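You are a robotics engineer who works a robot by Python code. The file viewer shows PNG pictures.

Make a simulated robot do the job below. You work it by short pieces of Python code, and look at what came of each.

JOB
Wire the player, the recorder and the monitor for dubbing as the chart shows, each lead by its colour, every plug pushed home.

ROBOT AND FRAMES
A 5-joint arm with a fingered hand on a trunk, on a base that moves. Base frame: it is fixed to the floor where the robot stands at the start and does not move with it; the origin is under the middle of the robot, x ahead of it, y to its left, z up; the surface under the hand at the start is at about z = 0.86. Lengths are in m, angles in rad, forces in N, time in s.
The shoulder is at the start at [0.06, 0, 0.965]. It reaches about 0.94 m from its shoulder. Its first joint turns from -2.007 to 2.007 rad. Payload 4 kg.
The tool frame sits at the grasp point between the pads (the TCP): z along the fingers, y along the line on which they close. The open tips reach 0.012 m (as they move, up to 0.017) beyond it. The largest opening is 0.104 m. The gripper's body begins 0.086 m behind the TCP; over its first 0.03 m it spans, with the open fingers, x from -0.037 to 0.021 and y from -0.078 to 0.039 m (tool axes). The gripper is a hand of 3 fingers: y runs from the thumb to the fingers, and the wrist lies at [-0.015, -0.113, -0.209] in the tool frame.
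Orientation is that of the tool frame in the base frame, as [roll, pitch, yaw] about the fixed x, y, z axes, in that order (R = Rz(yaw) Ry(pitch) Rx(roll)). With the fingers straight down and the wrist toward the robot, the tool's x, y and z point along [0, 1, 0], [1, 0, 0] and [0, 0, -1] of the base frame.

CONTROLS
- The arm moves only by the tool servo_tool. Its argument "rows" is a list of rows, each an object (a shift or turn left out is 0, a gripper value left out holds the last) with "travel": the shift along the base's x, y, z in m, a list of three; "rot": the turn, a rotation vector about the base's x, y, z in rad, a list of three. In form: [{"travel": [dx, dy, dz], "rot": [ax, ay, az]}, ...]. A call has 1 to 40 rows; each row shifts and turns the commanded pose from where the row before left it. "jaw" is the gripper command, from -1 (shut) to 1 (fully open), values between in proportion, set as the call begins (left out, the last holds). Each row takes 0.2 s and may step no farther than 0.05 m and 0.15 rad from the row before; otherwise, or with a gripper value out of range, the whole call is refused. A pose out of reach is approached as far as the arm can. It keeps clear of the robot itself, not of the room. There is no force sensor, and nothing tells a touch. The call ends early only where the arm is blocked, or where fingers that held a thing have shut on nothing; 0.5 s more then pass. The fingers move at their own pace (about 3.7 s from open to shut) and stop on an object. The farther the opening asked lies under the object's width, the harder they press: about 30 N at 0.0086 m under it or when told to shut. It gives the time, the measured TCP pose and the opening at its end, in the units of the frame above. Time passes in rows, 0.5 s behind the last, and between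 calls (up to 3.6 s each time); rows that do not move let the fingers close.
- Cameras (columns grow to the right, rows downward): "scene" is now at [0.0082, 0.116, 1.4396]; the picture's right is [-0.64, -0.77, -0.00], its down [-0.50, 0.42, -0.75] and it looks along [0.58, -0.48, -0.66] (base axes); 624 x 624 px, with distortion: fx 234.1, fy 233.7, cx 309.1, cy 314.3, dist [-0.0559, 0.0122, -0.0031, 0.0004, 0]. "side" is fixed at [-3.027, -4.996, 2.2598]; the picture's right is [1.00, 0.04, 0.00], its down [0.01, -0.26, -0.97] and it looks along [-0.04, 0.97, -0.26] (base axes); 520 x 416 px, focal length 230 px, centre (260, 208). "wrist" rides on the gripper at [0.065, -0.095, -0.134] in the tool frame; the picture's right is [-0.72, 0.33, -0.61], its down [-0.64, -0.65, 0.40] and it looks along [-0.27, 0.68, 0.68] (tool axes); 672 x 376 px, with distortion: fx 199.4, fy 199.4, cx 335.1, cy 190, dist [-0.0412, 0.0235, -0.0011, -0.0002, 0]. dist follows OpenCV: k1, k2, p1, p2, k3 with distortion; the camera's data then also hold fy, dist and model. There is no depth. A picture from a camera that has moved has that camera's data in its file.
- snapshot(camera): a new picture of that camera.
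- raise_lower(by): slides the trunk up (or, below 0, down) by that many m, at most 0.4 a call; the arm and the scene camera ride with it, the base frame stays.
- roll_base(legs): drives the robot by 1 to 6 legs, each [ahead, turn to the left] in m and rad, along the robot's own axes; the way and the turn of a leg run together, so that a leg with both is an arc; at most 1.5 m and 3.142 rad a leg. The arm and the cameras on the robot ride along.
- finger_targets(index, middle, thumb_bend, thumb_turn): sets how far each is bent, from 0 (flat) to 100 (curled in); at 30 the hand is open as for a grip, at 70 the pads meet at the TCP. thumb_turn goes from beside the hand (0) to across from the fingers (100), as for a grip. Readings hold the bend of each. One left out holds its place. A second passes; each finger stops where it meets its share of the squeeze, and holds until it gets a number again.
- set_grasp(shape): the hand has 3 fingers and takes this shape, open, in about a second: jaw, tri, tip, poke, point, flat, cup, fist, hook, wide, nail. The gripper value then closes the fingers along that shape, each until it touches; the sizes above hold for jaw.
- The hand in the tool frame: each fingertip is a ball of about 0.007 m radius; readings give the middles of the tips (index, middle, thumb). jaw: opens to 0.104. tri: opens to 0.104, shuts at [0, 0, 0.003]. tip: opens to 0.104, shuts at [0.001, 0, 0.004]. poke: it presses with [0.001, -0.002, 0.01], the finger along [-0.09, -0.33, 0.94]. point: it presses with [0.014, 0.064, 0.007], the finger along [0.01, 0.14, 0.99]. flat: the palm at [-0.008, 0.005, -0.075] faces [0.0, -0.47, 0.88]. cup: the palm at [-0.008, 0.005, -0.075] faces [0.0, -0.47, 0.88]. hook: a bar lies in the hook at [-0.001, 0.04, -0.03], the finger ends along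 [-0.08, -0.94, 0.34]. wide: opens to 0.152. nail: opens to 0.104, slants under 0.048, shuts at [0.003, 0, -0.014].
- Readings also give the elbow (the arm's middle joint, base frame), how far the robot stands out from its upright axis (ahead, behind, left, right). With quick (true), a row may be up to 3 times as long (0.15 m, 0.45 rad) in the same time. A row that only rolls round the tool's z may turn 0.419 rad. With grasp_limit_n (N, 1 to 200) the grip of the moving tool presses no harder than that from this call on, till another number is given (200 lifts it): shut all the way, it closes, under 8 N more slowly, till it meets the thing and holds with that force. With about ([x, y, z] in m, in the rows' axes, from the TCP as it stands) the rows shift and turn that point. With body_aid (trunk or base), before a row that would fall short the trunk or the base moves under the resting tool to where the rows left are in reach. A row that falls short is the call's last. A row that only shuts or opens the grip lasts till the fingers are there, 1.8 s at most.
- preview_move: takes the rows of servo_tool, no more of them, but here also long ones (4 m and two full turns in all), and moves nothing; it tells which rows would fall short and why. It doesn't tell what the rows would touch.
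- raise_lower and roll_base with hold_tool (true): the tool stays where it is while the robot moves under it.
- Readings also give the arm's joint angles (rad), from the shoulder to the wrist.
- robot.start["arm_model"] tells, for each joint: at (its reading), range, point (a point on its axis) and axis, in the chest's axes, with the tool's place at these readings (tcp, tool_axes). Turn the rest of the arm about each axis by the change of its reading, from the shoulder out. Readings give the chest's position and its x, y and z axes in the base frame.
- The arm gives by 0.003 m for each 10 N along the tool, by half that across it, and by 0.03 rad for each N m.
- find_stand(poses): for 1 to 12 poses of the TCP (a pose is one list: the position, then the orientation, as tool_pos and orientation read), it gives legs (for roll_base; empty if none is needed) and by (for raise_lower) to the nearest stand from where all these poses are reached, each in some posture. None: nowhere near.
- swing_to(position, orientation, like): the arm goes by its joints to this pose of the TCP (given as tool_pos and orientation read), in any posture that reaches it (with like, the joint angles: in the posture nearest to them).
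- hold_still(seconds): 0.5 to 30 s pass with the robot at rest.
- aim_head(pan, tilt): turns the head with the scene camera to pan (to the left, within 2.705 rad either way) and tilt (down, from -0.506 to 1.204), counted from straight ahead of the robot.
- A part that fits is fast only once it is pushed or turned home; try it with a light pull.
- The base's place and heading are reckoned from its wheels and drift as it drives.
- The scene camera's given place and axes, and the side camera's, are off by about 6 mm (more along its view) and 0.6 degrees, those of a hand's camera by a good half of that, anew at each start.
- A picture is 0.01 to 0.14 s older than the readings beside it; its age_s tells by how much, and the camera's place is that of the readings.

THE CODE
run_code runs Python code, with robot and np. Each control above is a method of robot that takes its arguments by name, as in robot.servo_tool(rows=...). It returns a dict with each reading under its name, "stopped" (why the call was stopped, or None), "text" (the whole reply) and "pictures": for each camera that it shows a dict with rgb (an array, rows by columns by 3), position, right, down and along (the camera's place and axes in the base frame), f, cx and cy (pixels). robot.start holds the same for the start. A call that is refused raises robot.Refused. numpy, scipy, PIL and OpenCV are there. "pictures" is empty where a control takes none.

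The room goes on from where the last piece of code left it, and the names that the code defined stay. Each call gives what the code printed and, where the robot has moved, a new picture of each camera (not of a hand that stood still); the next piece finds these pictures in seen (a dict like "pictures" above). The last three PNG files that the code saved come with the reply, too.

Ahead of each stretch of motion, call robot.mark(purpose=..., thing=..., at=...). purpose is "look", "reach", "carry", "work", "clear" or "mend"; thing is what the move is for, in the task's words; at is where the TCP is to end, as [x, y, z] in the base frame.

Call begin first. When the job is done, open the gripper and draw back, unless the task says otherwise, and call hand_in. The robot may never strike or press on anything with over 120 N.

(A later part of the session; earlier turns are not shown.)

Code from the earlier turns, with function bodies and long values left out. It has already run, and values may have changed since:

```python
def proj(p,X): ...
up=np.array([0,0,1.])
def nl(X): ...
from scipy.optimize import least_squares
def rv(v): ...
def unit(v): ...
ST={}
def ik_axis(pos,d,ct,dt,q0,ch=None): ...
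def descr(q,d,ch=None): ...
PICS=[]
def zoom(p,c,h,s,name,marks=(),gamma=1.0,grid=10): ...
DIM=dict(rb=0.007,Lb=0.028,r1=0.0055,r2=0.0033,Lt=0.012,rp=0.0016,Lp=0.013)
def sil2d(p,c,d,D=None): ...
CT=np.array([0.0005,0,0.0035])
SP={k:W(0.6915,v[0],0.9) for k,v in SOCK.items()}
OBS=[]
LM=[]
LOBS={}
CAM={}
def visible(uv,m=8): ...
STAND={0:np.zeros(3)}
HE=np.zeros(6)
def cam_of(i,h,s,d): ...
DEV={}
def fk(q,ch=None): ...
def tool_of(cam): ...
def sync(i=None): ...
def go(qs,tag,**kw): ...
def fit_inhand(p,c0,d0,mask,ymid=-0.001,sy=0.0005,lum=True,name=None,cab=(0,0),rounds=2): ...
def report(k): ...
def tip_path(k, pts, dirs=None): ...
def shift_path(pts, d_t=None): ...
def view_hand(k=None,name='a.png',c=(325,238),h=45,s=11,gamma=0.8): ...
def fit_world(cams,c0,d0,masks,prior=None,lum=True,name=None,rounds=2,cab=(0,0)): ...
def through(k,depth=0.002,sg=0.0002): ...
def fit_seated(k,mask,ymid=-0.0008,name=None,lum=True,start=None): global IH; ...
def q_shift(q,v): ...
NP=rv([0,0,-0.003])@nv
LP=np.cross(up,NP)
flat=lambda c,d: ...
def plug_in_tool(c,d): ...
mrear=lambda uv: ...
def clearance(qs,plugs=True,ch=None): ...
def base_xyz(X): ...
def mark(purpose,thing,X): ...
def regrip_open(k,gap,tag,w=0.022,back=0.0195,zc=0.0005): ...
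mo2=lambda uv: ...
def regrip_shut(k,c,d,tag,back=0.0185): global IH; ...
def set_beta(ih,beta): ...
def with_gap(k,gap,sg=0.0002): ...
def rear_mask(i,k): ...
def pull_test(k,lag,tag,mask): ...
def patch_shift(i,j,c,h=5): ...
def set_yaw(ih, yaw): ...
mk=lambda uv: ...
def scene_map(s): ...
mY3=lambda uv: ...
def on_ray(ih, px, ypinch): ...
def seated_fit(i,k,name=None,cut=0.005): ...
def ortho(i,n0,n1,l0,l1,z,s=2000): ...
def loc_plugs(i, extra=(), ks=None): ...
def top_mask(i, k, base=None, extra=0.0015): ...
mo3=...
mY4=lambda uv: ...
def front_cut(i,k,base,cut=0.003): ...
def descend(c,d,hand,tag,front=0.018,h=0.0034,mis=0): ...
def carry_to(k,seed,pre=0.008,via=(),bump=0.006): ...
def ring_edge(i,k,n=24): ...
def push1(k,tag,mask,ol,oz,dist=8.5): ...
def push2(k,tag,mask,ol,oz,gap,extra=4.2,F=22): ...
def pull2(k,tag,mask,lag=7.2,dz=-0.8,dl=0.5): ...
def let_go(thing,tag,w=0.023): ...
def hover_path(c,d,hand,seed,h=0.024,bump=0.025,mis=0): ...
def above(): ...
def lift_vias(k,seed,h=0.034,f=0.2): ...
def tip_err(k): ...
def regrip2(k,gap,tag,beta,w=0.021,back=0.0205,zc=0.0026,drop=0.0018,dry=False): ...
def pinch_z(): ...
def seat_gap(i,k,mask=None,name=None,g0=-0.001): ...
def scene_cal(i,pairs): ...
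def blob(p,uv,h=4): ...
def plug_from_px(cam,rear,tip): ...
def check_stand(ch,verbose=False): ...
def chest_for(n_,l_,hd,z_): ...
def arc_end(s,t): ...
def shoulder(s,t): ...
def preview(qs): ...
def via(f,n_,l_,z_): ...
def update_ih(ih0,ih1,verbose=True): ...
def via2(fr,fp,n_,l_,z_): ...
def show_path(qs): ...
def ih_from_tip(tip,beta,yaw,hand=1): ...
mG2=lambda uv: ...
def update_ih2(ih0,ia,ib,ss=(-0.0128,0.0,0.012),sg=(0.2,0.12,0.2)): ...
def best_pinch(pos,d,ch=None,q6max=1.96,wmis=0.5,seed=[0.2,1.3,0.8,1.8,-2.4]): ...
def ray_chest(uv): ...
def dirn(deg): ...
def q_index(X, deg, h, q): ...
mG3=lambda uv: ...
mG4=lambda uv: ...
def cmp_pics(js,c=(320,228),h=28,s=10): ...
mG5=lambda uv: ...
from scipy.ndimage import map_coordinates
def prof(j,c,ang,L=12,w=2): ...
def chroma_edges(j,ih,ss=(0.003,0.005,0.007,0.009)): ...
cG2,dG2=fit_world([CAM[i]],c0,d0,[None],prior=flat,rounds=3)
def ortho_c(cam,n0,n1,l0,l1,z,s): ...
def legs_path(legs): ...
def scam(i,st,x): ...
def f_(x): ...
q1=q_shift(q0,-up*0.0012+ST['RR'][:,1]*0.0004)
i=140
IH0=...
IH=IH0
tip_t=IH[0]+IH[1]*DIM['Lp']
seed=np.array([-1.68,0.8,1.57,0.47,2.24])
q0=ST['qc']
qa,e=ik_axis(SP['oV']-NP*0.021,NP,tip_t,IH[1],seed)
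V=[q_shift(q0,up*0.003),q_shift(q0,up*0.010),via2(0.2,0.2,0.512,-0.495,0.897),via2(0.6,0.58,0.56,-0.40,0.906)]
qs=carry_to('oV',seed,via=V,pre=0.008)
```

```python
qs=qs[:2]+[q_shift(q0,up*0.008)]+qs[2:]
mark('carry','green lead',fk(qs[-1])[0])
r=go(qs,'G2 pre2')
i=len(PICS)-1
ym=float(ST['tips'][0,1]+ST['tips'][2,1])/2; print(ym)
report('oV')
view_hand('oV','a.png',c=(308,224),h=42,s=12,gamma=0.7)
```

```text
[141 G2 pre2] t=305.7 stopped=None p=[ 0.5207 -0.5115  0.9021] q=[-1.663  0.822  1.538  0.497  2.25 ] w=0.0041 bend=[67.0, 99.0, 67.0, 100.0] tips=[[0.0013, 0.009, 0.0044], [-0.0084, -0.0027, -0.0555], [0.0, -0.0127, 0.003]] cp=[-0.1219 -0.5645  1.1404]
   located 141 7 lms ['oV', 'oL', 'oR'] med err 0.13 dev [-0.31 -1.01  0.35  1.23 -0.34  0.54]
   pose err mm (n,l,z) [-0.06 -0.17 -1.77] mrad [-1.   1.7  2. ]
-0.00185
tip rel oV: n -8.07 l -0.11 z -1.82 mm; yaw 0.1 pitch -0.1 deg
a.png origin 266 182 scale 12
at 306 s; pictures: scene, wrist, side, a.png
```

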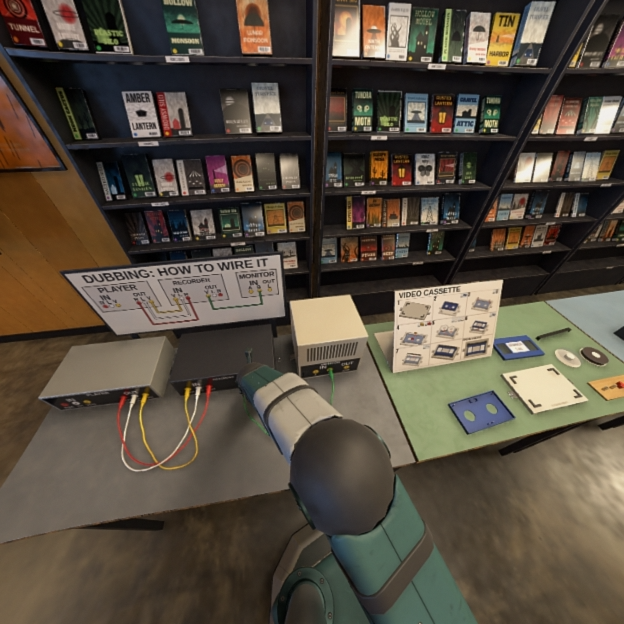

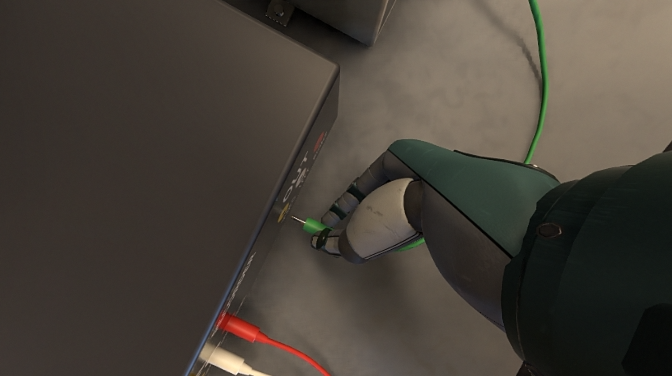

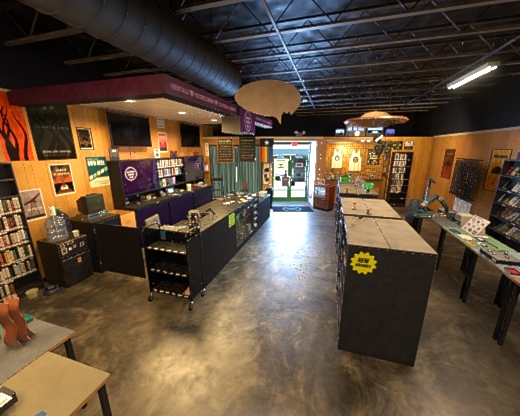

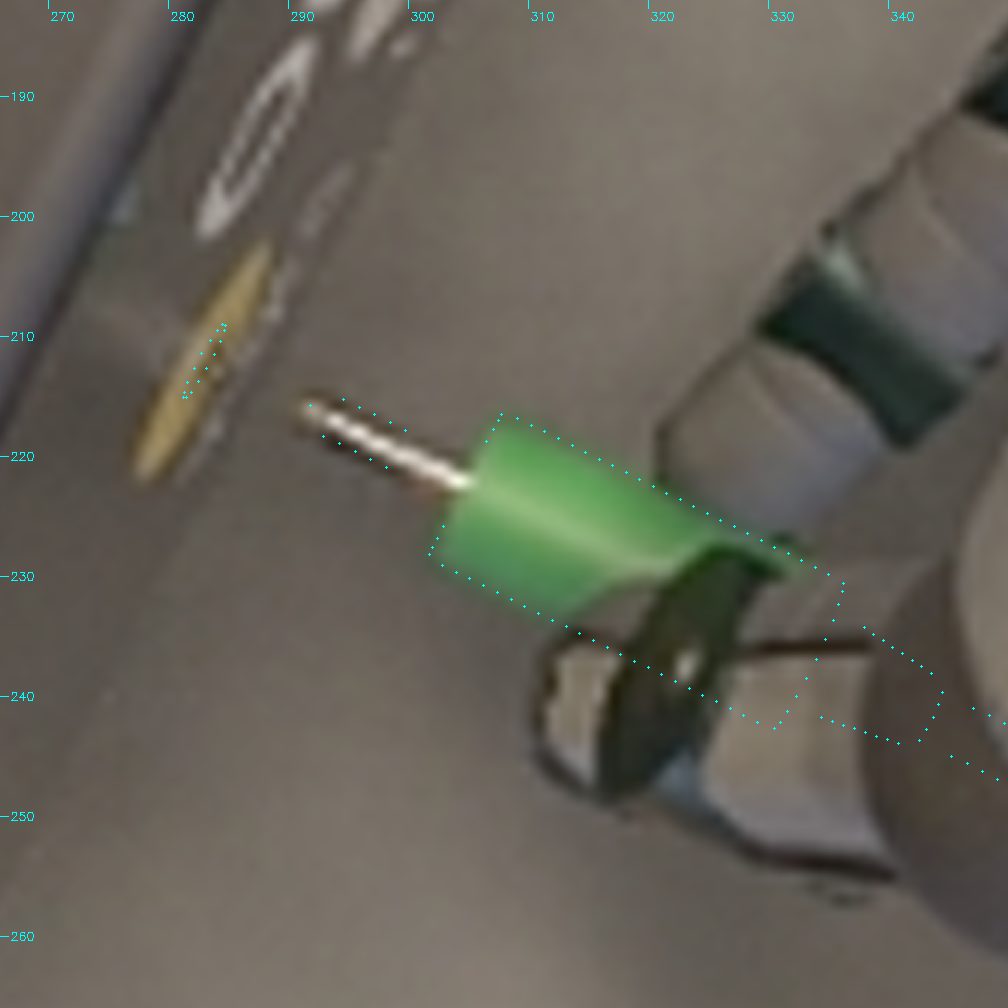

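```python
i=141
f141=fit_inhand(PICS[i]['w'],IH0[0],IH0[1],mG2,ymid=-0.0021,sy=0.00005,rounds=3,name='f2.png'); chroma_edges(i,f141); chroma_edges(i,IH0)
print(patch_shift(140,141,(335,213),4),patch_shift(140,141,(330,236),4),patch_shift(140,141,(324,250),4))
cam0=CAM[i]; dev0=DEV[i].copy(); report('oV')
loc_plugs(i,ks=['rR','rL']); report('oV'); cam1=CAM[i]; dev1=DEV[i].copy()
for cam in (cam0,cam1):
    print([np.round(proj(cam,SP[k])[0]-u,2) for j,k,u in OBS if j==i])
js=[j for (v,j) in LOBS if v==i and LM[j]['ref']!=i]; print([(np.round(LOBS[i,j]),np.round(proj(cam0,LM[j]['X'])[0]-LOBS[i,j],2)) for j in js])
```

```text
in hand: pinch pt mm [-0.69 -2.08  6.95] front 18.5 d [ 0.9502 -0.0304  0.3102] beta 18.1 yaw -1.7 tip mm [29.06 -3.03 16.66] tip px [291.6319 215.9217] sd 1.96 sig [0.05 0.02 0.02 0.33 0.08]
chroma edges 141 [[-6.65, 6.71, 0.03], [-6.7, 6.63, -0.03], [-6.8, 6.57, -0.12], [-6.88, 6.45, -0.22]]
chroma edges 141 [[-6.42, 6.91, 0.25], [-6.46, 6.84, 0.19], [-6.56, 6.78, 0.11], [-6.64, 6.66, 0.01]]
[ 0.78 -0.27] [-0.57 -0.45] [0.42 0.45]
tip rel oV: n -8.07 l -0.11 z -1.82 mm; yaw 0.1 pitch -0.1 deg
plug front nl [ 0.6912 -0.2194  0.9008] tip [ 0.704  -0.2196  0.9008] yaw -0.5 pitch 0.0 sd 1.76
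   141 rR n 0.14 l -0.60
plug front nl [ 0.691  -0.185   0.9008] tip [ 0.7038 -0.1852  0.9008] yaw -0.7 pitch -0.0 sd 1.57
   141 rL n -0.11 l 0.08
   dev [-0.29 -0.95  0.16  1.2   0.03  0.89]
tip rel oV: n -8.15 l -0.11 z -1.64 mm; yaw 0.1 pitch -0.1 deg
[array([-0.02, -0.01]), array([-0.01, -0.12]), array([-0.21,  0.61])]
[array([-0.05, -0.08]), array([-0.07, -0.17]), array([-0.3 ,  0.59])]
[(array([294., 182.]), array([-0.02, -0.11])), (array([304., 171.]), array([0.09, 0.06])), (array([299., 184.]), array([-0.  ,  0.05])), (array([284., 200.]), array([-0.09, -0.27])), (array([279., 220.]), array([0.45, 0.15])), (array([314., 155.]), array([0.15, 0.03])), (array([324., 134.]), array([0.19, 0.03]))]
at 306 s; pictures: f2.png
```

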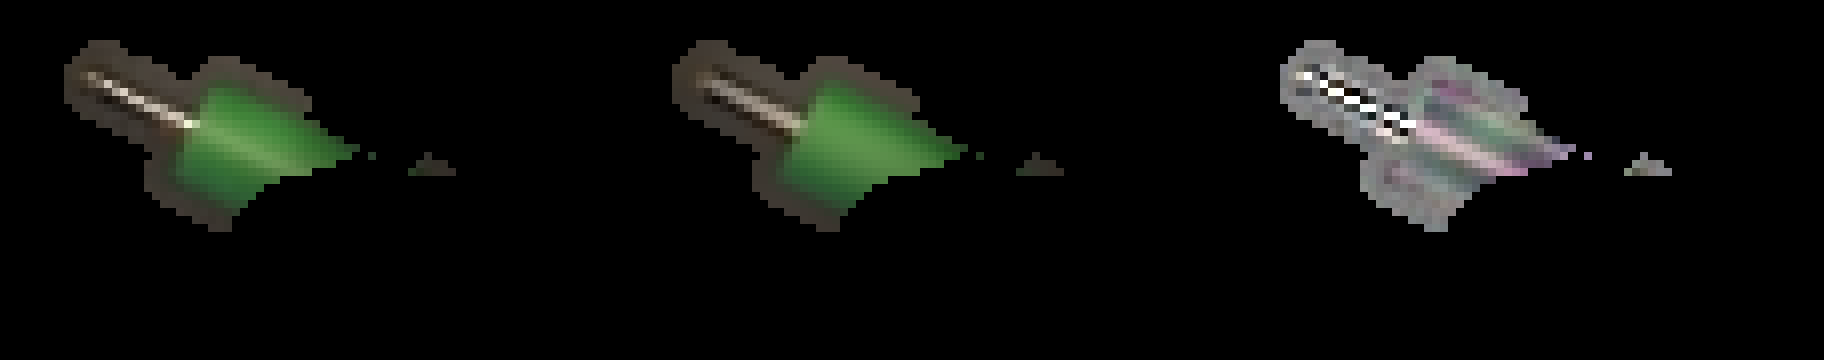

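```python
IH=update_ih2(IH0,IH0,f141); report('oV')
qs=tip_path('oV',[(-6,0,0.2),(-3.6,0,0.2),(-2.2,0,0.2)]); clearance(qs)
mark('work','green lead',fk(tip_path('oV',[(12.8,0,0)])[-1])[0])
r=go(qs,'G2 near')
i=len(PICS)-1; report('oV')
loc_plugs(i,ks=['rR','rL']); report('oV')
f142=fit_inhand(PICS[i]['w'],IH[0],IH[1],mG2,ymid=-0.0021,sy=0.00005,rounds=3); chroma_edges(i,IH)
view_hand('oV','a.png',c=(305,222),h=30,s=16,gamma=0.7)
```

```text
px shift [[-0.18, 0.15], [-0.15, 0.18], [-0.17, 0.19]]
shift [ 0.02 -0.16  0.1 ] beta 19.4 yaw -1.1 tip [28.97 -2.86 16.95]
tip rel oV: n -8.10 l 0.08 z -1.57 mm; yaw 0.1 pitch -0.1 deg
clear mm: {'rec': (26, 't0', 3), 'table': (26, 'i1', 0)} rows 3
[142 G2 near] t=306.7 stopped=None p=[ 0.5257 -0.5143  0.903 ] q=[-1.66   0.833  1.51   0.515  2.244] w=0.0041 bend=[67.0, 98.0, 67.0, 100.0] tips=[[0.0013, 0.009, 0.0044], [-0.0089, -0.0039, -0.0546], [0.0, -0.0127, 0.003]] cp=[-0.1219 -0.5644  1.1404]
   located 142 0 lms [] med err 0.42 dev [-0.58 -0.37 -0.1   0.6  -0.94 -0.  ]
   pose err mm (n,l,z) [0.33 0.53 0.04] mrad [ 0.4 -1.2  1.4]
tip rel oV: n -1.87 l 0.58 z 0.28 mm; yaw 0.1 pitch 0.1 deg
plug front nl [ 0.6912 -0.2189  0.9008] tip [ 0.704  -0.219   0.9008] yaw -0.5 pitch 0.0 sd 1.66
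   142 rR n 0.11 l -0.06
plug front nl [ 0.6908 -0.1843  0.9008] tip [ 0.7036 -0.1844  0.9008] yaw -0.4 pitch -0.0 sd 1.54
   142 rL n -0.27 l 0.69
   dev [-0.69 -0.16  0.3   0.84 -0.27  0.91]
tip rel oV: n -1.94 l 0.72 z -0.14 mm; yaw 0.0 pitch 0.0 deg
in hand: pinch pt mm [-0.63 -2.24  6.56] front 18.6 d [ 0.9426 -0.0212  0.3331] beta 19.5 yaw -1.2 tip mm [28.95 -2.91 17.01] tip px [291.6147 216.0226] sd 2.05 sig [0.05 0.02 0.04 0.4  0.08]
chroma edges 142 [[-6.64, 6.68, 0.02], [-6.7, 6.64, -0.03], [-6.77, 6.59, -0.09], [-6.83, 6.52, -0.15]]
a.png origin 275 192 scale 16
at 307 s; pictures: scene, wrist, side, a.png
```

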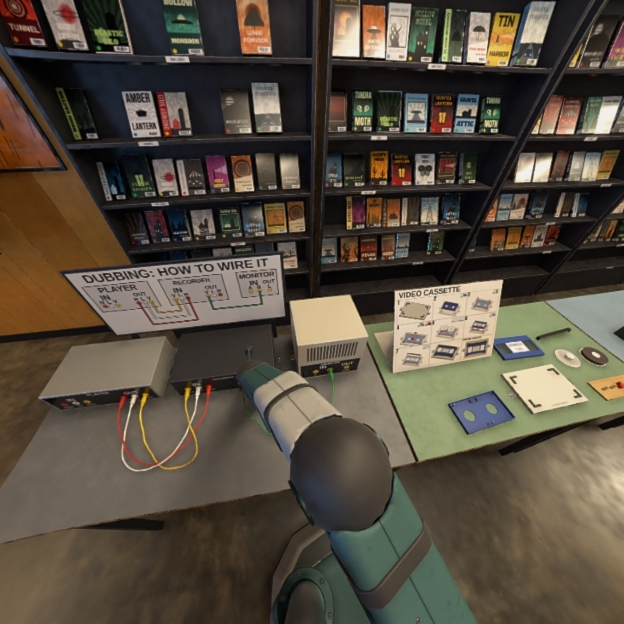

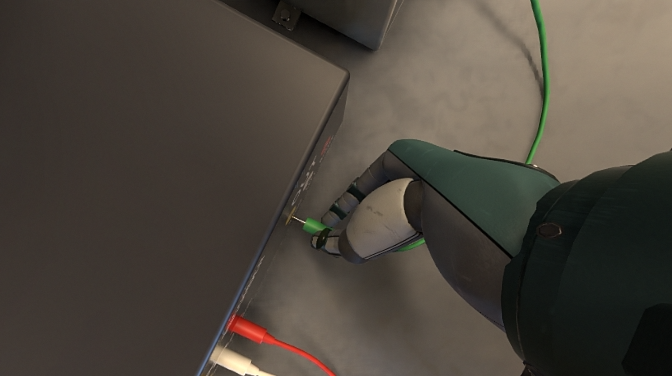

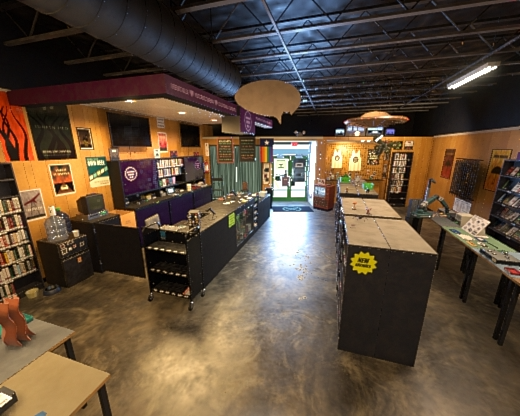

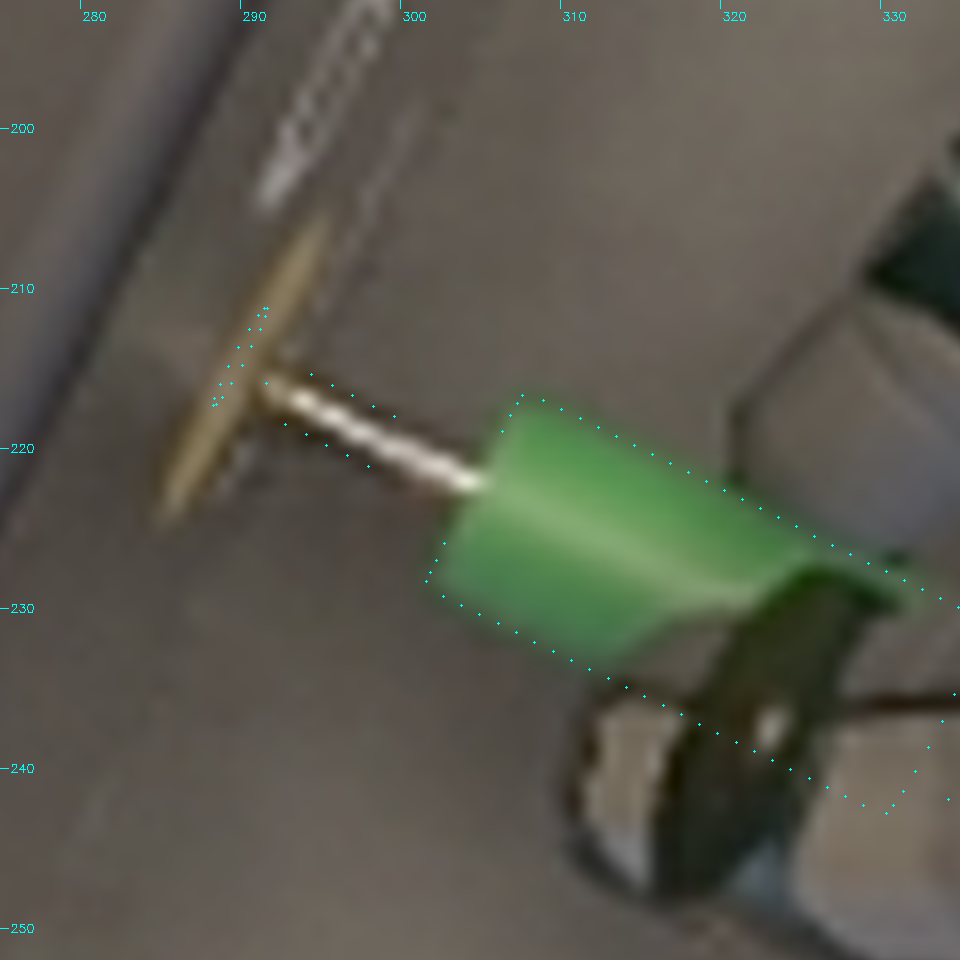

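```python
def ring_cen(i,k):
    im=PICS[i]['w']['rgb'].astype(float); a,b=proj(CAM[i],[SP[k],SP[k]+LP*0.001]); e=unit(b-a); n=np.array([-e[1],e[0]]); c=a.copy()
    ch=(im[...,0]+im[...,1])/2-im[...,2] if k!='oR' else im[...,0]-im[...,1]
    for it in range(3):
        s=np.arange(-14,14.01,0.25); t=np.arange(-4,4.01,0.25); P=c+s[:,None,None]*e+t[None,:,None]*n
        v=map_coordinates(ch,[P[...,1],P[...,0]],order=1); bg=np.median(np.r_[v[:6].ravel(),v[-6:].ravel()]); v=np.maximum(v-bg-0.2*(v.max()-bg),0)
        p=v.sum(1); hi=0.5*(np.interp(-7,s,p)+np.interp(7,s,p)); m=s>6; r_=np.interp(-hi/2,-np.minimum.accumulate(p[m]),s[m]); m=s<-6; l_=np.interp(-hi/2,-np.minimum.accumulate(p[m][::-1]),s[m][::-1])
        mm=np.abs(s)>4; c=c+e*(r_+l_)/2+n*(v[mm].sum(0)@t)/v[mm].sum()
    return c
def loc_oV(i,ks=('rR','rL')):
    X=[];U=[];S=[]
    for k in ks:
        if not visible(proj(CAM[i],[SP[k]-NP*0.008,SP[k]-NP*0.03]),3).all(): continue
        c,d=seated_fit(i,k); X.append(SP[k]-NP*0.018); U.append(proj(CAM[i],c-d*0.018)[0]); S.append(0.3)
    for k,sg in (('oV',0.08),('oR',0.3)):
        u=ring_cen(i,k); print('   ',k,np.round(u,2),np.round(u-proj(CAM[i],SP[k])[0],2)); X.append(SP[k]);U.append(u);S.append(sg)
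    X=np.array(X);U=np.array(U);S=np.array(S)[:,None]; s0=STAND[PICS[i]['stand']]; cm=lambda x:cam_of(i,HE,s0,x)
    s=least_squares(lambda x:np.r_[((proj(cm(x),X)-U)/S).ravel(),x[:3]/0.0006,x[3:]/0.0012],np.zeros(6),x_scale=1e-3,loss='soft_l1',f_scale=2)
    CAM[i]=cm(s.x); DEV[i]=s.x.copy(); sync(i); print('   dev',np.round(s.x*1e3,2),np.round(s.fun[:-6],1))
loc_oV(141); report('oV'); P141=ST['P'].copy()
loc_oV(142); report('oV'); print(nl(ST['P']-P141)*1e3)
print(nl(fk(PICS[142]['q'])[0]-fk(PICS[141]['q'])[0])*1e3, nl(PICS[142]['p']-PICS[141]['p'])*1e3)
```

```text
plug front nl [ 0.6912 -0.2193  0.9008] tip [ 0.704  -0.2194  0.9008] yaw -0.5 pitch 0.0 sd 1.76
   141 rR n 0.09 l -0.45
plug front nl [ 0.6909 -0.1848  0.9008] tip [ 0.7037 -0.185   0.9008] yaw -0.8 pitch -0.0 sd 1.56
   141 rL n -0.16 l 0.27
    oV [282.75 212.43] [-0.22  0.44]
    oR [318.42 141.29] [ 0.23 -0.45]
   dev [-0.11 -1.48  0.25  0.01 -0.27  0.65] [-0.8  2.3 -0.3 -0.6  0.6 -0.9 -1.3  2.6]
tip rel oV: n -8.08 l -0.26 z -1.64 mm; yaw 0.1 pitch -0.1 deg
plug front nl [ 0.6912 -0.2192  0.9008] tip [ 0.704  -0.2194  0.9008] yaw -0.6 pitch 0.0 sd 1.66
   142 rR n 0.17 l -0.37
plug front nl [ 0.6909 -0.1847  0.9008] tip [ 0.7037 -0.1849  0.9008] yaw -0.5 pitch -0.0 sd 1.55
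   142 rL n -0.17 l 0.27
    oV [290.16 215.  ] [0.16 0.75]
    oR [325.27 145.49] [0.33 0.86]
   dev [-0.72 -0.96 -0.13  0.46 -0.43 -0.49] [ 0.4  2.2  0.3 -0.6 -0.1 -0.5 -0.6  0.3]
tip rel oV: n -1.58 l 0.11 z 0.26 mm; yaw 0.1 pitch 0.0 deg
[[6.4946 0.3649 1.8386]]
[[5.9505 0.8413 1.5705]] [[ 5.5543 -1.4105  0.9   ]]
at 307 s; pictures: none, as the robot has not moved
```

```python
qs=tip_path('oV',[(-0.5,0,0.15),(0.9,-0.05,0.1),(2.9,-0.1,0.1),(4.8,-0.15,0.1)])
r=go(qs,'G2 half')
i=len(PICS)-1
try: loc_oV(i)
except Exception as e: print('loc',e)
report('oV'); chroma_edges(i,IH)
view_hand('oV','a.png',c=(305,222),h=30,s=16,gamma=0.7)
```

```text
[143 G2 half] t=308.0 stopped=None p=[ 0.5303 -0.5139  0.903 ] q=[-1.656  0.845  1.489  0.525  2.25 ] w=0.0042 bend=[67.0, 98.0, 67.0, 100.0] tips=[[0.0008, 0.0089, 0.005], [-0.0089, -0.0039, -0.0546], [0.0002, -0.0119, 0.0039]] cp=[-0.1222 -0.5643  1.1404]
   located 143 0 lms [] med err -1.00 dev [0. 0. 0. 0. 0. 0.]
   pose err mm (n,l,z) [-2.75  0.28 -1.41] mrad [ 1.2  1.  -4.7]
plug front nl [ 0.6904 -0.2203  0.9008] tip [ 0.7032 -0.2204  0.9008] yaw -0.2 pitch 0.0 sd 1.67
   143 rR n -0.69 l -1.59
plug front nl [ 0.69   -0.1862  0.9008] tip [ 0.7028 -0.1864  0.9008] yaw -0.8 pitch 0.0 sd 1.35
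   143 rL n -1.12 l -1.10
    oV [294.82 217.47] [1.36 0.13]
    oR [329.53 147.62] [1.23 0.47]
   dev [-0.9  -0.23 -0.81 -0.14 -0.67 -0.05] [ 0.2  2.2 -0.1 -0.7 -0.1 -0.2 -0.  -0.1]
tip rel oV: n 3.11 l 0.20 z -0.53 mm; yaw -0.3 pitch -0.0 deg
chroma edges 143 [[-7.03, 6.37, -0.33], [-7.07, 6.23, -0.42], [-7.11, 6.09, -0.51], [-7.19, 6.15, -0.52]]
a.png origin 275 192 scale 16
at 308 s; pictures: scene, wrist, side, a.png
```

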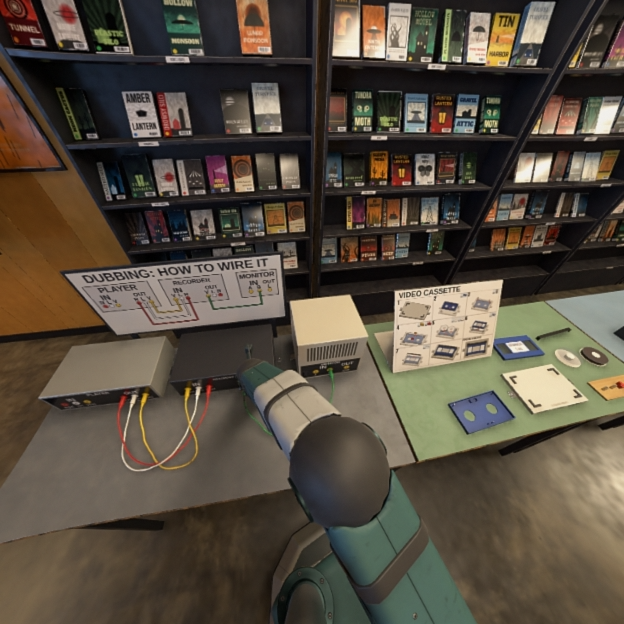

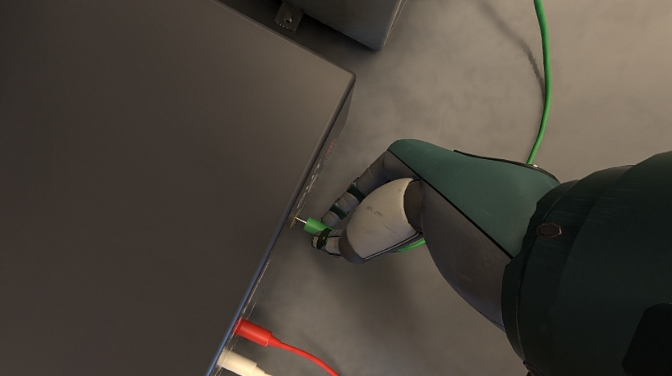

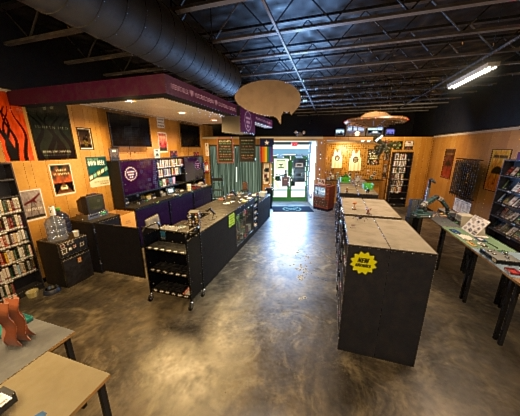

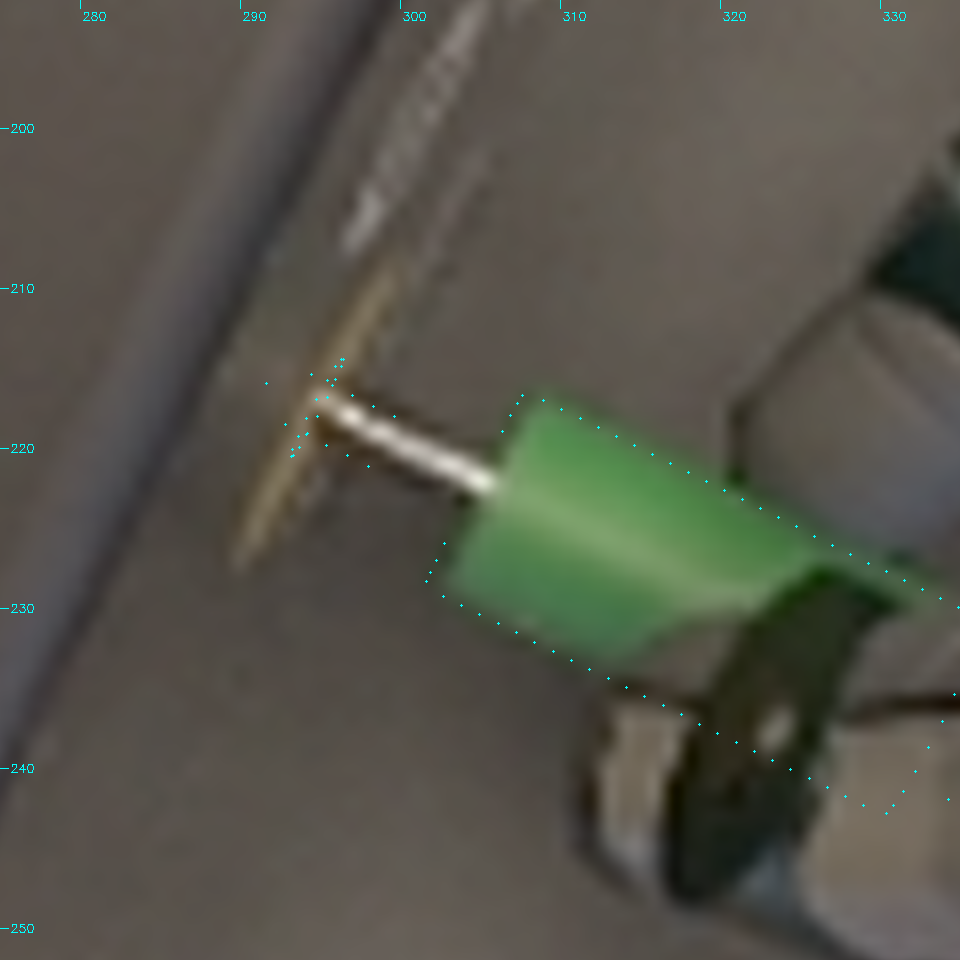

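```python
IHs=IH
ol,oz,gap=fit_seated('oV',front_cut(i,'oV',mG2,0.005),ymid=-0.0017,name='f1.png',start=(ST['P']+ST['RR']@IH[0]-NP*0.0006,ST['RR']@IH[1])); chroma_edges(i,IH)
print(pinch_z())
cmp_pics((119,120,i),c=(315,228))
```

```text
plug front nl [ 0.6803 -0.3327  0.9005] tip [ 0.6931 -0.3324  0.9007] yaw 1.3 pitch 0.9 sd 1.85
pinch [-0.1407 -1.5304  5.8441] front 17.5 GAP 10.62 mm pinch off axis l -0.76 z -0.49
chroma edges 143 [[-6.32, 6.87, 0.27], [-6.32, 6.77, 0.23], [-6.3, 6.86, 0.28], [-6.29, 6.72, 0.22]]
5.844055209874058
/tmp/t_.bmp origin 287 200 scale 10
/tmp/t_.bmp origin 287 200 scale 10
/tmp/t_.bmp origin 287 200 scale 10
at 308 s; pictures: f1.png, cmp.png
```

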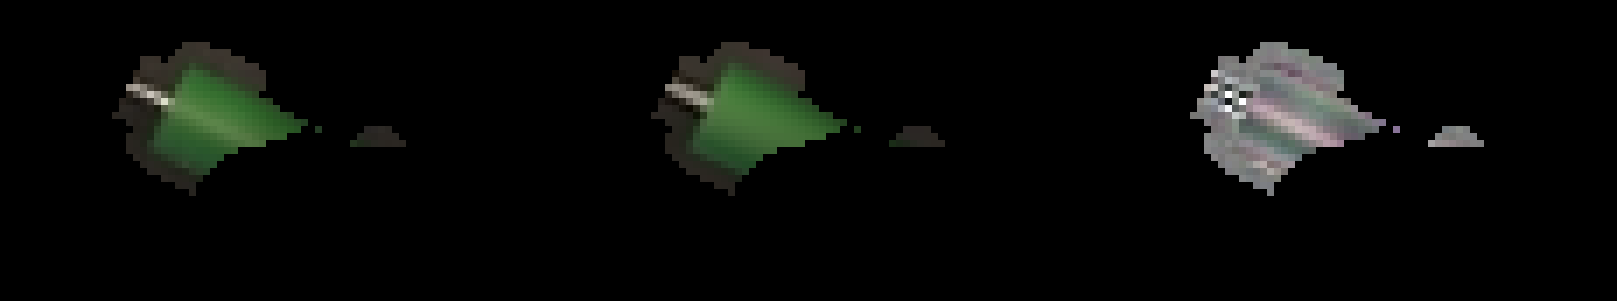

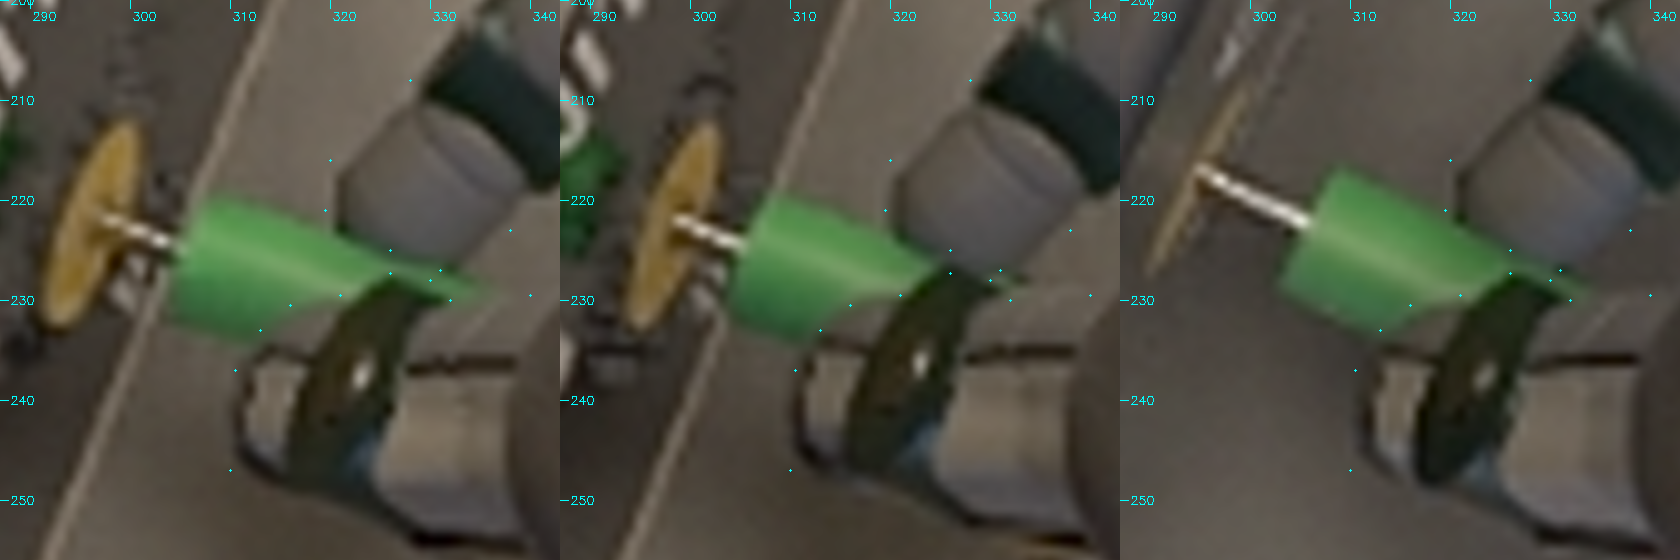

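```python
for j,P in enumerate(PICS):
    tg=P['tag']
    if any(w_ in tg for w_ in ('half','nudge','regrip open','near')) and j in CAM and tg[:2] in ('Y1','R2','W2','Y2','G1'):
        k={'Y1':'pV','R2':'rR','W2':'rL','Y2':'rV','G1':'mB'}[tg[:2]]
        P_,R_=tool_of(CAM[j]); print(j,tg,'tool rel',np.round(nl(P_+R_@CT-SP[k])[0]*1e3,2))
        if tg[:2] in ('G1',) and 'near' not in tg:
            c,d=fit_world([CAM[j]],SP[k]-NP*0.0095,NP,[front_cut(j,k,mG2 if 'open' not in tg else mo3,0.005)],prior=lambda c,d:through(k)(c,d)+[d[2]/0.01],rounds=3); print('    gap',(SP[k]-c)@NP*1e3)
for j in (142,143):
    P_,R_=tool_of(CAM[j]); print(j,'tool rel',np.round(nl(P_+R_@CT-SP['oV'])[0]*1e3,2))
```

```text
54 Y1 near tool rel [-30.89  -2.55   2.68]
60 Y1 near2 tool rel [-31.11  -2.8    2.88]
61 Y1 half2 tool rel [-26.58  -2.3    2.03]
62 Y1 nudge tool rel [-25.04  -3.12   2.75]
63 Y1 regrip open tool rel [-27.14   0.54  -1.43]
75 R2 near tool rel [-32.95   5.18   1.82]
76 R2 half tool rel [-26.9    4.14   1.08]
77 R2 nudge tool rel [-25.23   4.19   0.95]
78 R2 regrip open tool rel [-26.92  -0.23  -0.95]
88 W2 near tool rel [-31.16   4.73   2.9 ]
89 W2 half tool rel [-25.67   3.06   1.5 ]
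90 W2 nudge tool rel [-24.42   3.37   1.02]
91 W2 regrip open tool rel [-26.65  -0.55  -2.88]
103 Y2 near tool rel [-31.52   2.66   4.26]
104 Y2 half tool rel [-26.46   2.06   2.94]
105 Y2 nudge tool rel [-24.55   2.05   4.41]
106 Y2 nudge2 tool rel [-22.88   2.     3.47]
107 Y2 regrip open tool rel [-27.36   0.1   -3.35]
118 G1 near tool rel [-33.78  -3.1    2.57]
119 G1 half tool rel [-27.12  -2.74   2.72]
plug front nl [ 0.6812 -0.6245  0.9007] tip [ 0.694  -0.6242  0.9007] yaw 1.3 pitch -0.0 sd 2.06
    gap 9.162768526920356
120 G1 nudge tool rel [-25.04  -2.53   2.23]
plug front nl [ 0.6828 -0.6237  0.9007] tip [ 0.6956 -0.6244  0.9007] yaw -2.9 pitch 0.1 sd 1.94
    gap 7.580881132892814
121 G1 regrip open tool rel [-26.45  -1.39  -1.62]
plug front nl [ 0.6825 -0.6238  0.9007] tip [ 0.6953 -0.6244  0.9007] yaw -2.7 pitch 0.1 sd 1.73
    gap 7.847884548987124
142 tool rel [-32.96  -3.75   0.85]
143 tool rel [-28.3   -3.47   0.1 ]
at 308 s; pictures: none, as the robot has not moved
```

```python
r=go(shift_path([(1.0,0.2,0.3),(2.0,0.25,0.45),(2.9,0.25,0.5)]),'G2 nudge1')
i=len(PICS)-1
try: loc_oV(i)
except Exception as e: print('loc',e)
ol,oz,gap=fit_seated('oV',front_cut(i,'oV',mG2,0.005),ymid=-0.0017,start=(ST['P']+ST['RR']@IH[0]-NP*0.0003+LP*0.0002,ST['RR']@IH[1])); chroma_edges(i,IH)
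cmp_pics((142,143,i),c=(315,228))
```

```text
[144 G2 nudge1] t=309.0 stopped=None p=[ 0.5329 -0.516   0.9034] q=[-1.655  0.85   1.475  0.534  2.248] w=0.0018 bend=[66.0, 100.0, 68.0, 100.0] tips=[[0.0008, 0.0089, 0.005], [-0.0094, -0.0023, -0.0577], [-0.0003, -0.0109, 0.0027]] cp=[-0.1222 -0.5643  1.1404]
   located 144 0 lms [] med err -1.00 dev [0. 0. 0. 0. 0. 0.]
   pose err mm (n,l,z) [-0.3  -1.07  0.8 ] mrad [ 0.1  1.7 -0.3]
plug front nl [ 0.6909 -0.2194  0.9008] tip [ 0.7037 -0.2195  0.9008] yaw -0.4 pitch 0.0 sd 1.67
   144 rR n -0.16 l -0.60
plug front nl [ 0.6904 -0.185   0.9008] tip [ 0.7032 -0.1852  0.9008] yaw -1.1 pitch -0.0 sd 1.44
   144 rL n -0.74 l 0.15
    oV [297.88 219.42] [0.57 0.11]
    oR [332.68 149.51] [ 0.91 -0.55]
   dev [-0.51 -0.04  0.32 -0.17 -0.35  0.05] [ 0.3  2.3 -0.4 -0.9  0.1 -0.5 -0.9  1.6]
plug front nl [ 0.6837 -0.332   0.9003] tip [ 0.6965 -0.3325  0.9009] yaw -2.0 pitch 2.6 sd 1.73
pinch [-0.7336 -1.8766  8.6388] front 17.4 GAP 7.16 mm pinch off axis l 0.95 z -1.23
chroma edges 144 [[-7.38, 5.9, -0.74], [-7.44, 5.81, -0.82], [-7.56, 5.73, -0.91], [-7.62, 5.69, -0.96]]
/tmp/t_.bmp origin 287 200 scale 10
/tmp/t_.bmp origin 287 200 scale 10
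/tmp/t_.bmp origin 287 200 scale 10
at 309 s; pictures: scene, wrist, side, cmp.png
```

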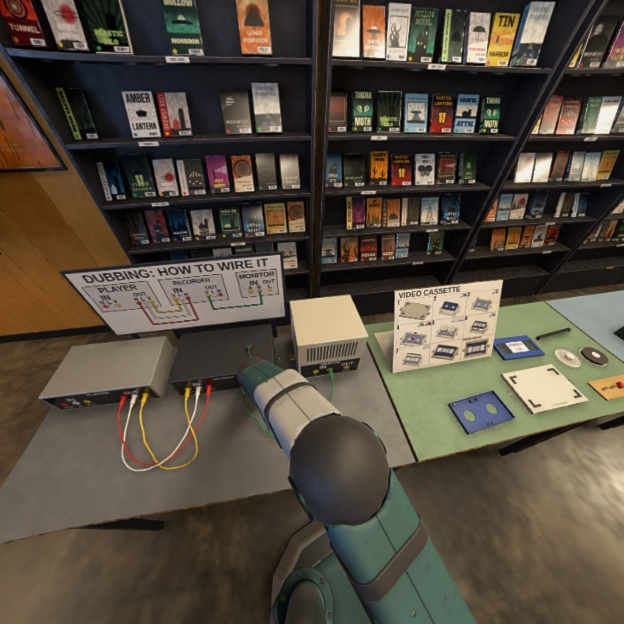

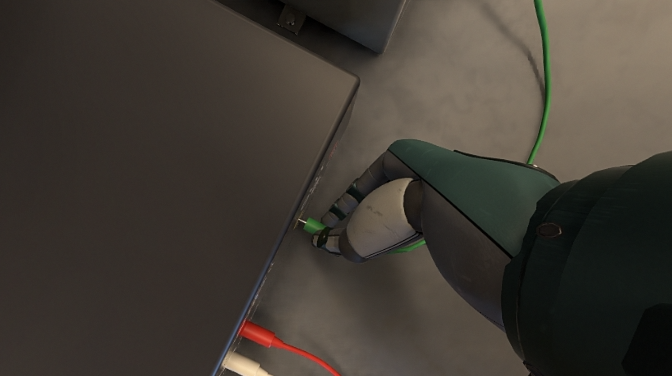

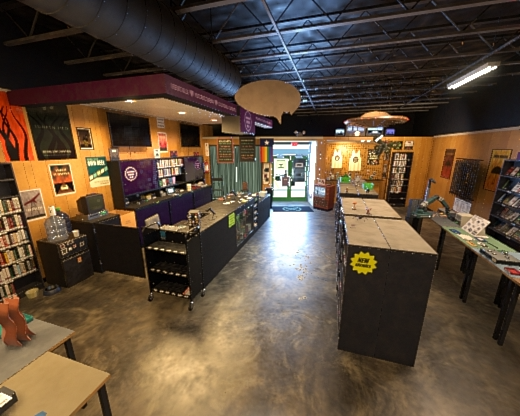

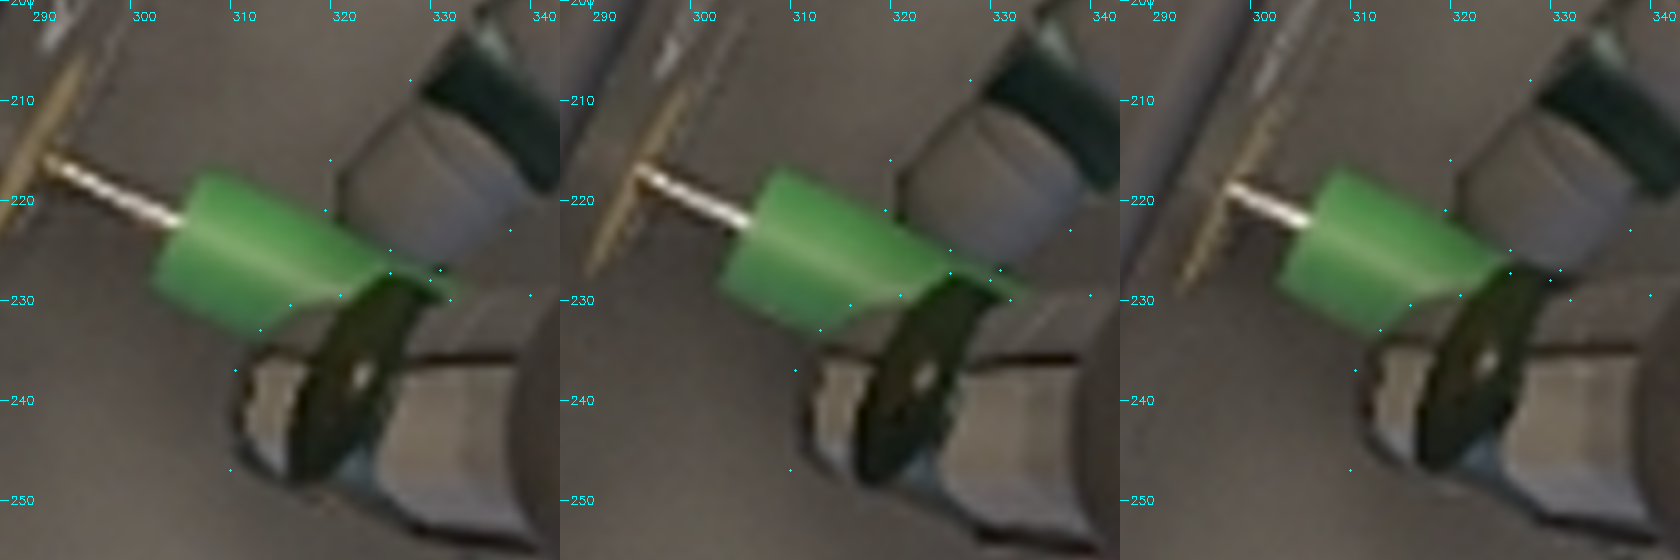

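```python
regrip2('oV',0.0074,'G2 regrip open',beta=25,back=0.0205,zc=0.003,drop=0.0013,dry=True)
r=regrip2('oV',0.0074,'G2 regrip open',beta=25,back=0.0205,zc=0.003,drop=0.0013)
i=len(PICS)-1
try: loc_oV(i)
except Exception as e: print('loc',e)
c,d=fit_world([CAM[i]],SP['oV']-NP*0.0074,NP,[front_cut(i,'oV',mo3,0.005)],prior=through('oV'),rounds=3,name='f1.png')
IH=plug_in_tool(c,d); chroma_edges(i,IH); print('gap',(SP['oV']-c)@NP*1e3)
view_hand('oV','a.png',c=(322,230),h=42,s=12,gamma=0.7)
```

```text
clear mm: {'rec': (17, 't0', 0), 'table': (22, 'i1', 2)} rows 2
q=[-1.665  0.826  1.575  0.363  2.323] beta=25.0 phi=49.6 cam=[ 0.6642 -0.3865  1.0694]
clear mm: {'rec': (17, 't0', 0), 'table': (22, 'i1', 2)} rows 2
q=[-1.665  0.826  1.575  0.363  2.323] beta=25.0 phi=49.6 cam=[ 0.6642 -0.3865  1.0694]
[145 G2 regrip open] t=310.9 stopped=None p=[ 0.5336 -0.5122  0.901 ] q=[-1.665  0.827  1.573  0.365  2.323] w=0.0208 bend=[61.0, 93.0, 62.0, 100.0] tips=[[0.0005, 0.0174, 0.0035], [-0.0095, -0.0033, -0.0467], [-0.0002, -0.0188, 0.0037]] cp=[-0.122  -0.5643  1.1404]
   located 145 6 lms ['oL', 'oR'] med err 0.19 dev [-1.24 -0.46  0.03  0.33 -1.87  0.38]
   pose err mm (n,l,z) [1.26 0.81 0.09] mrad [-0.4 -2.1  0.2]
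plug front nl [ 0.6916 -0.2192  0.9008] tip [ 0.7044 -0.2192  0.9008] yaw 0.0 pitch -0.0 sd 1.78
   145 rR n 0.51 l -0.52
plug front nl [ 0.691  -0.1849  0.9008] tip [ 0.7038 -0.185   0.9008] yaw -0.4 pitch -0.0 sd 1.64
   145 rL n -0.11 l 0.10
    oV [297.31 216.61] [-0.55  0.77]
    oR [328.02 142.76] [-0.   -0.29]
   dev [-0.87 -1.26 -0.41 -0.66 -0.98  0.58] [-0.2  3.2 -1.2  0.1  0.6 -1.3 -2.   3.9]
plug front nl [ 0.6838 -0.3325  0.9001] tip [ 0.6966 -0.3323  0.901 ] yaw 1.0 pitch 4.3 sd 1.78
plug in tool: pinch [0.53 0.5  3.53] front 19.6 beta 23.0 yaw -4.4 tips above axis 32.31
chroma edges 145 [[-7.4, 6.14, -0.63], [-7.35, 6.17, -0.59], [-7.34, 6.14, -0.6], [-7.36, 6.06, -0.65]]
gap 7.077760349126563
a.png origin 280 188 scale 12
at 311 s; pictures: scene, wrist, side, f1.png, a.png
```

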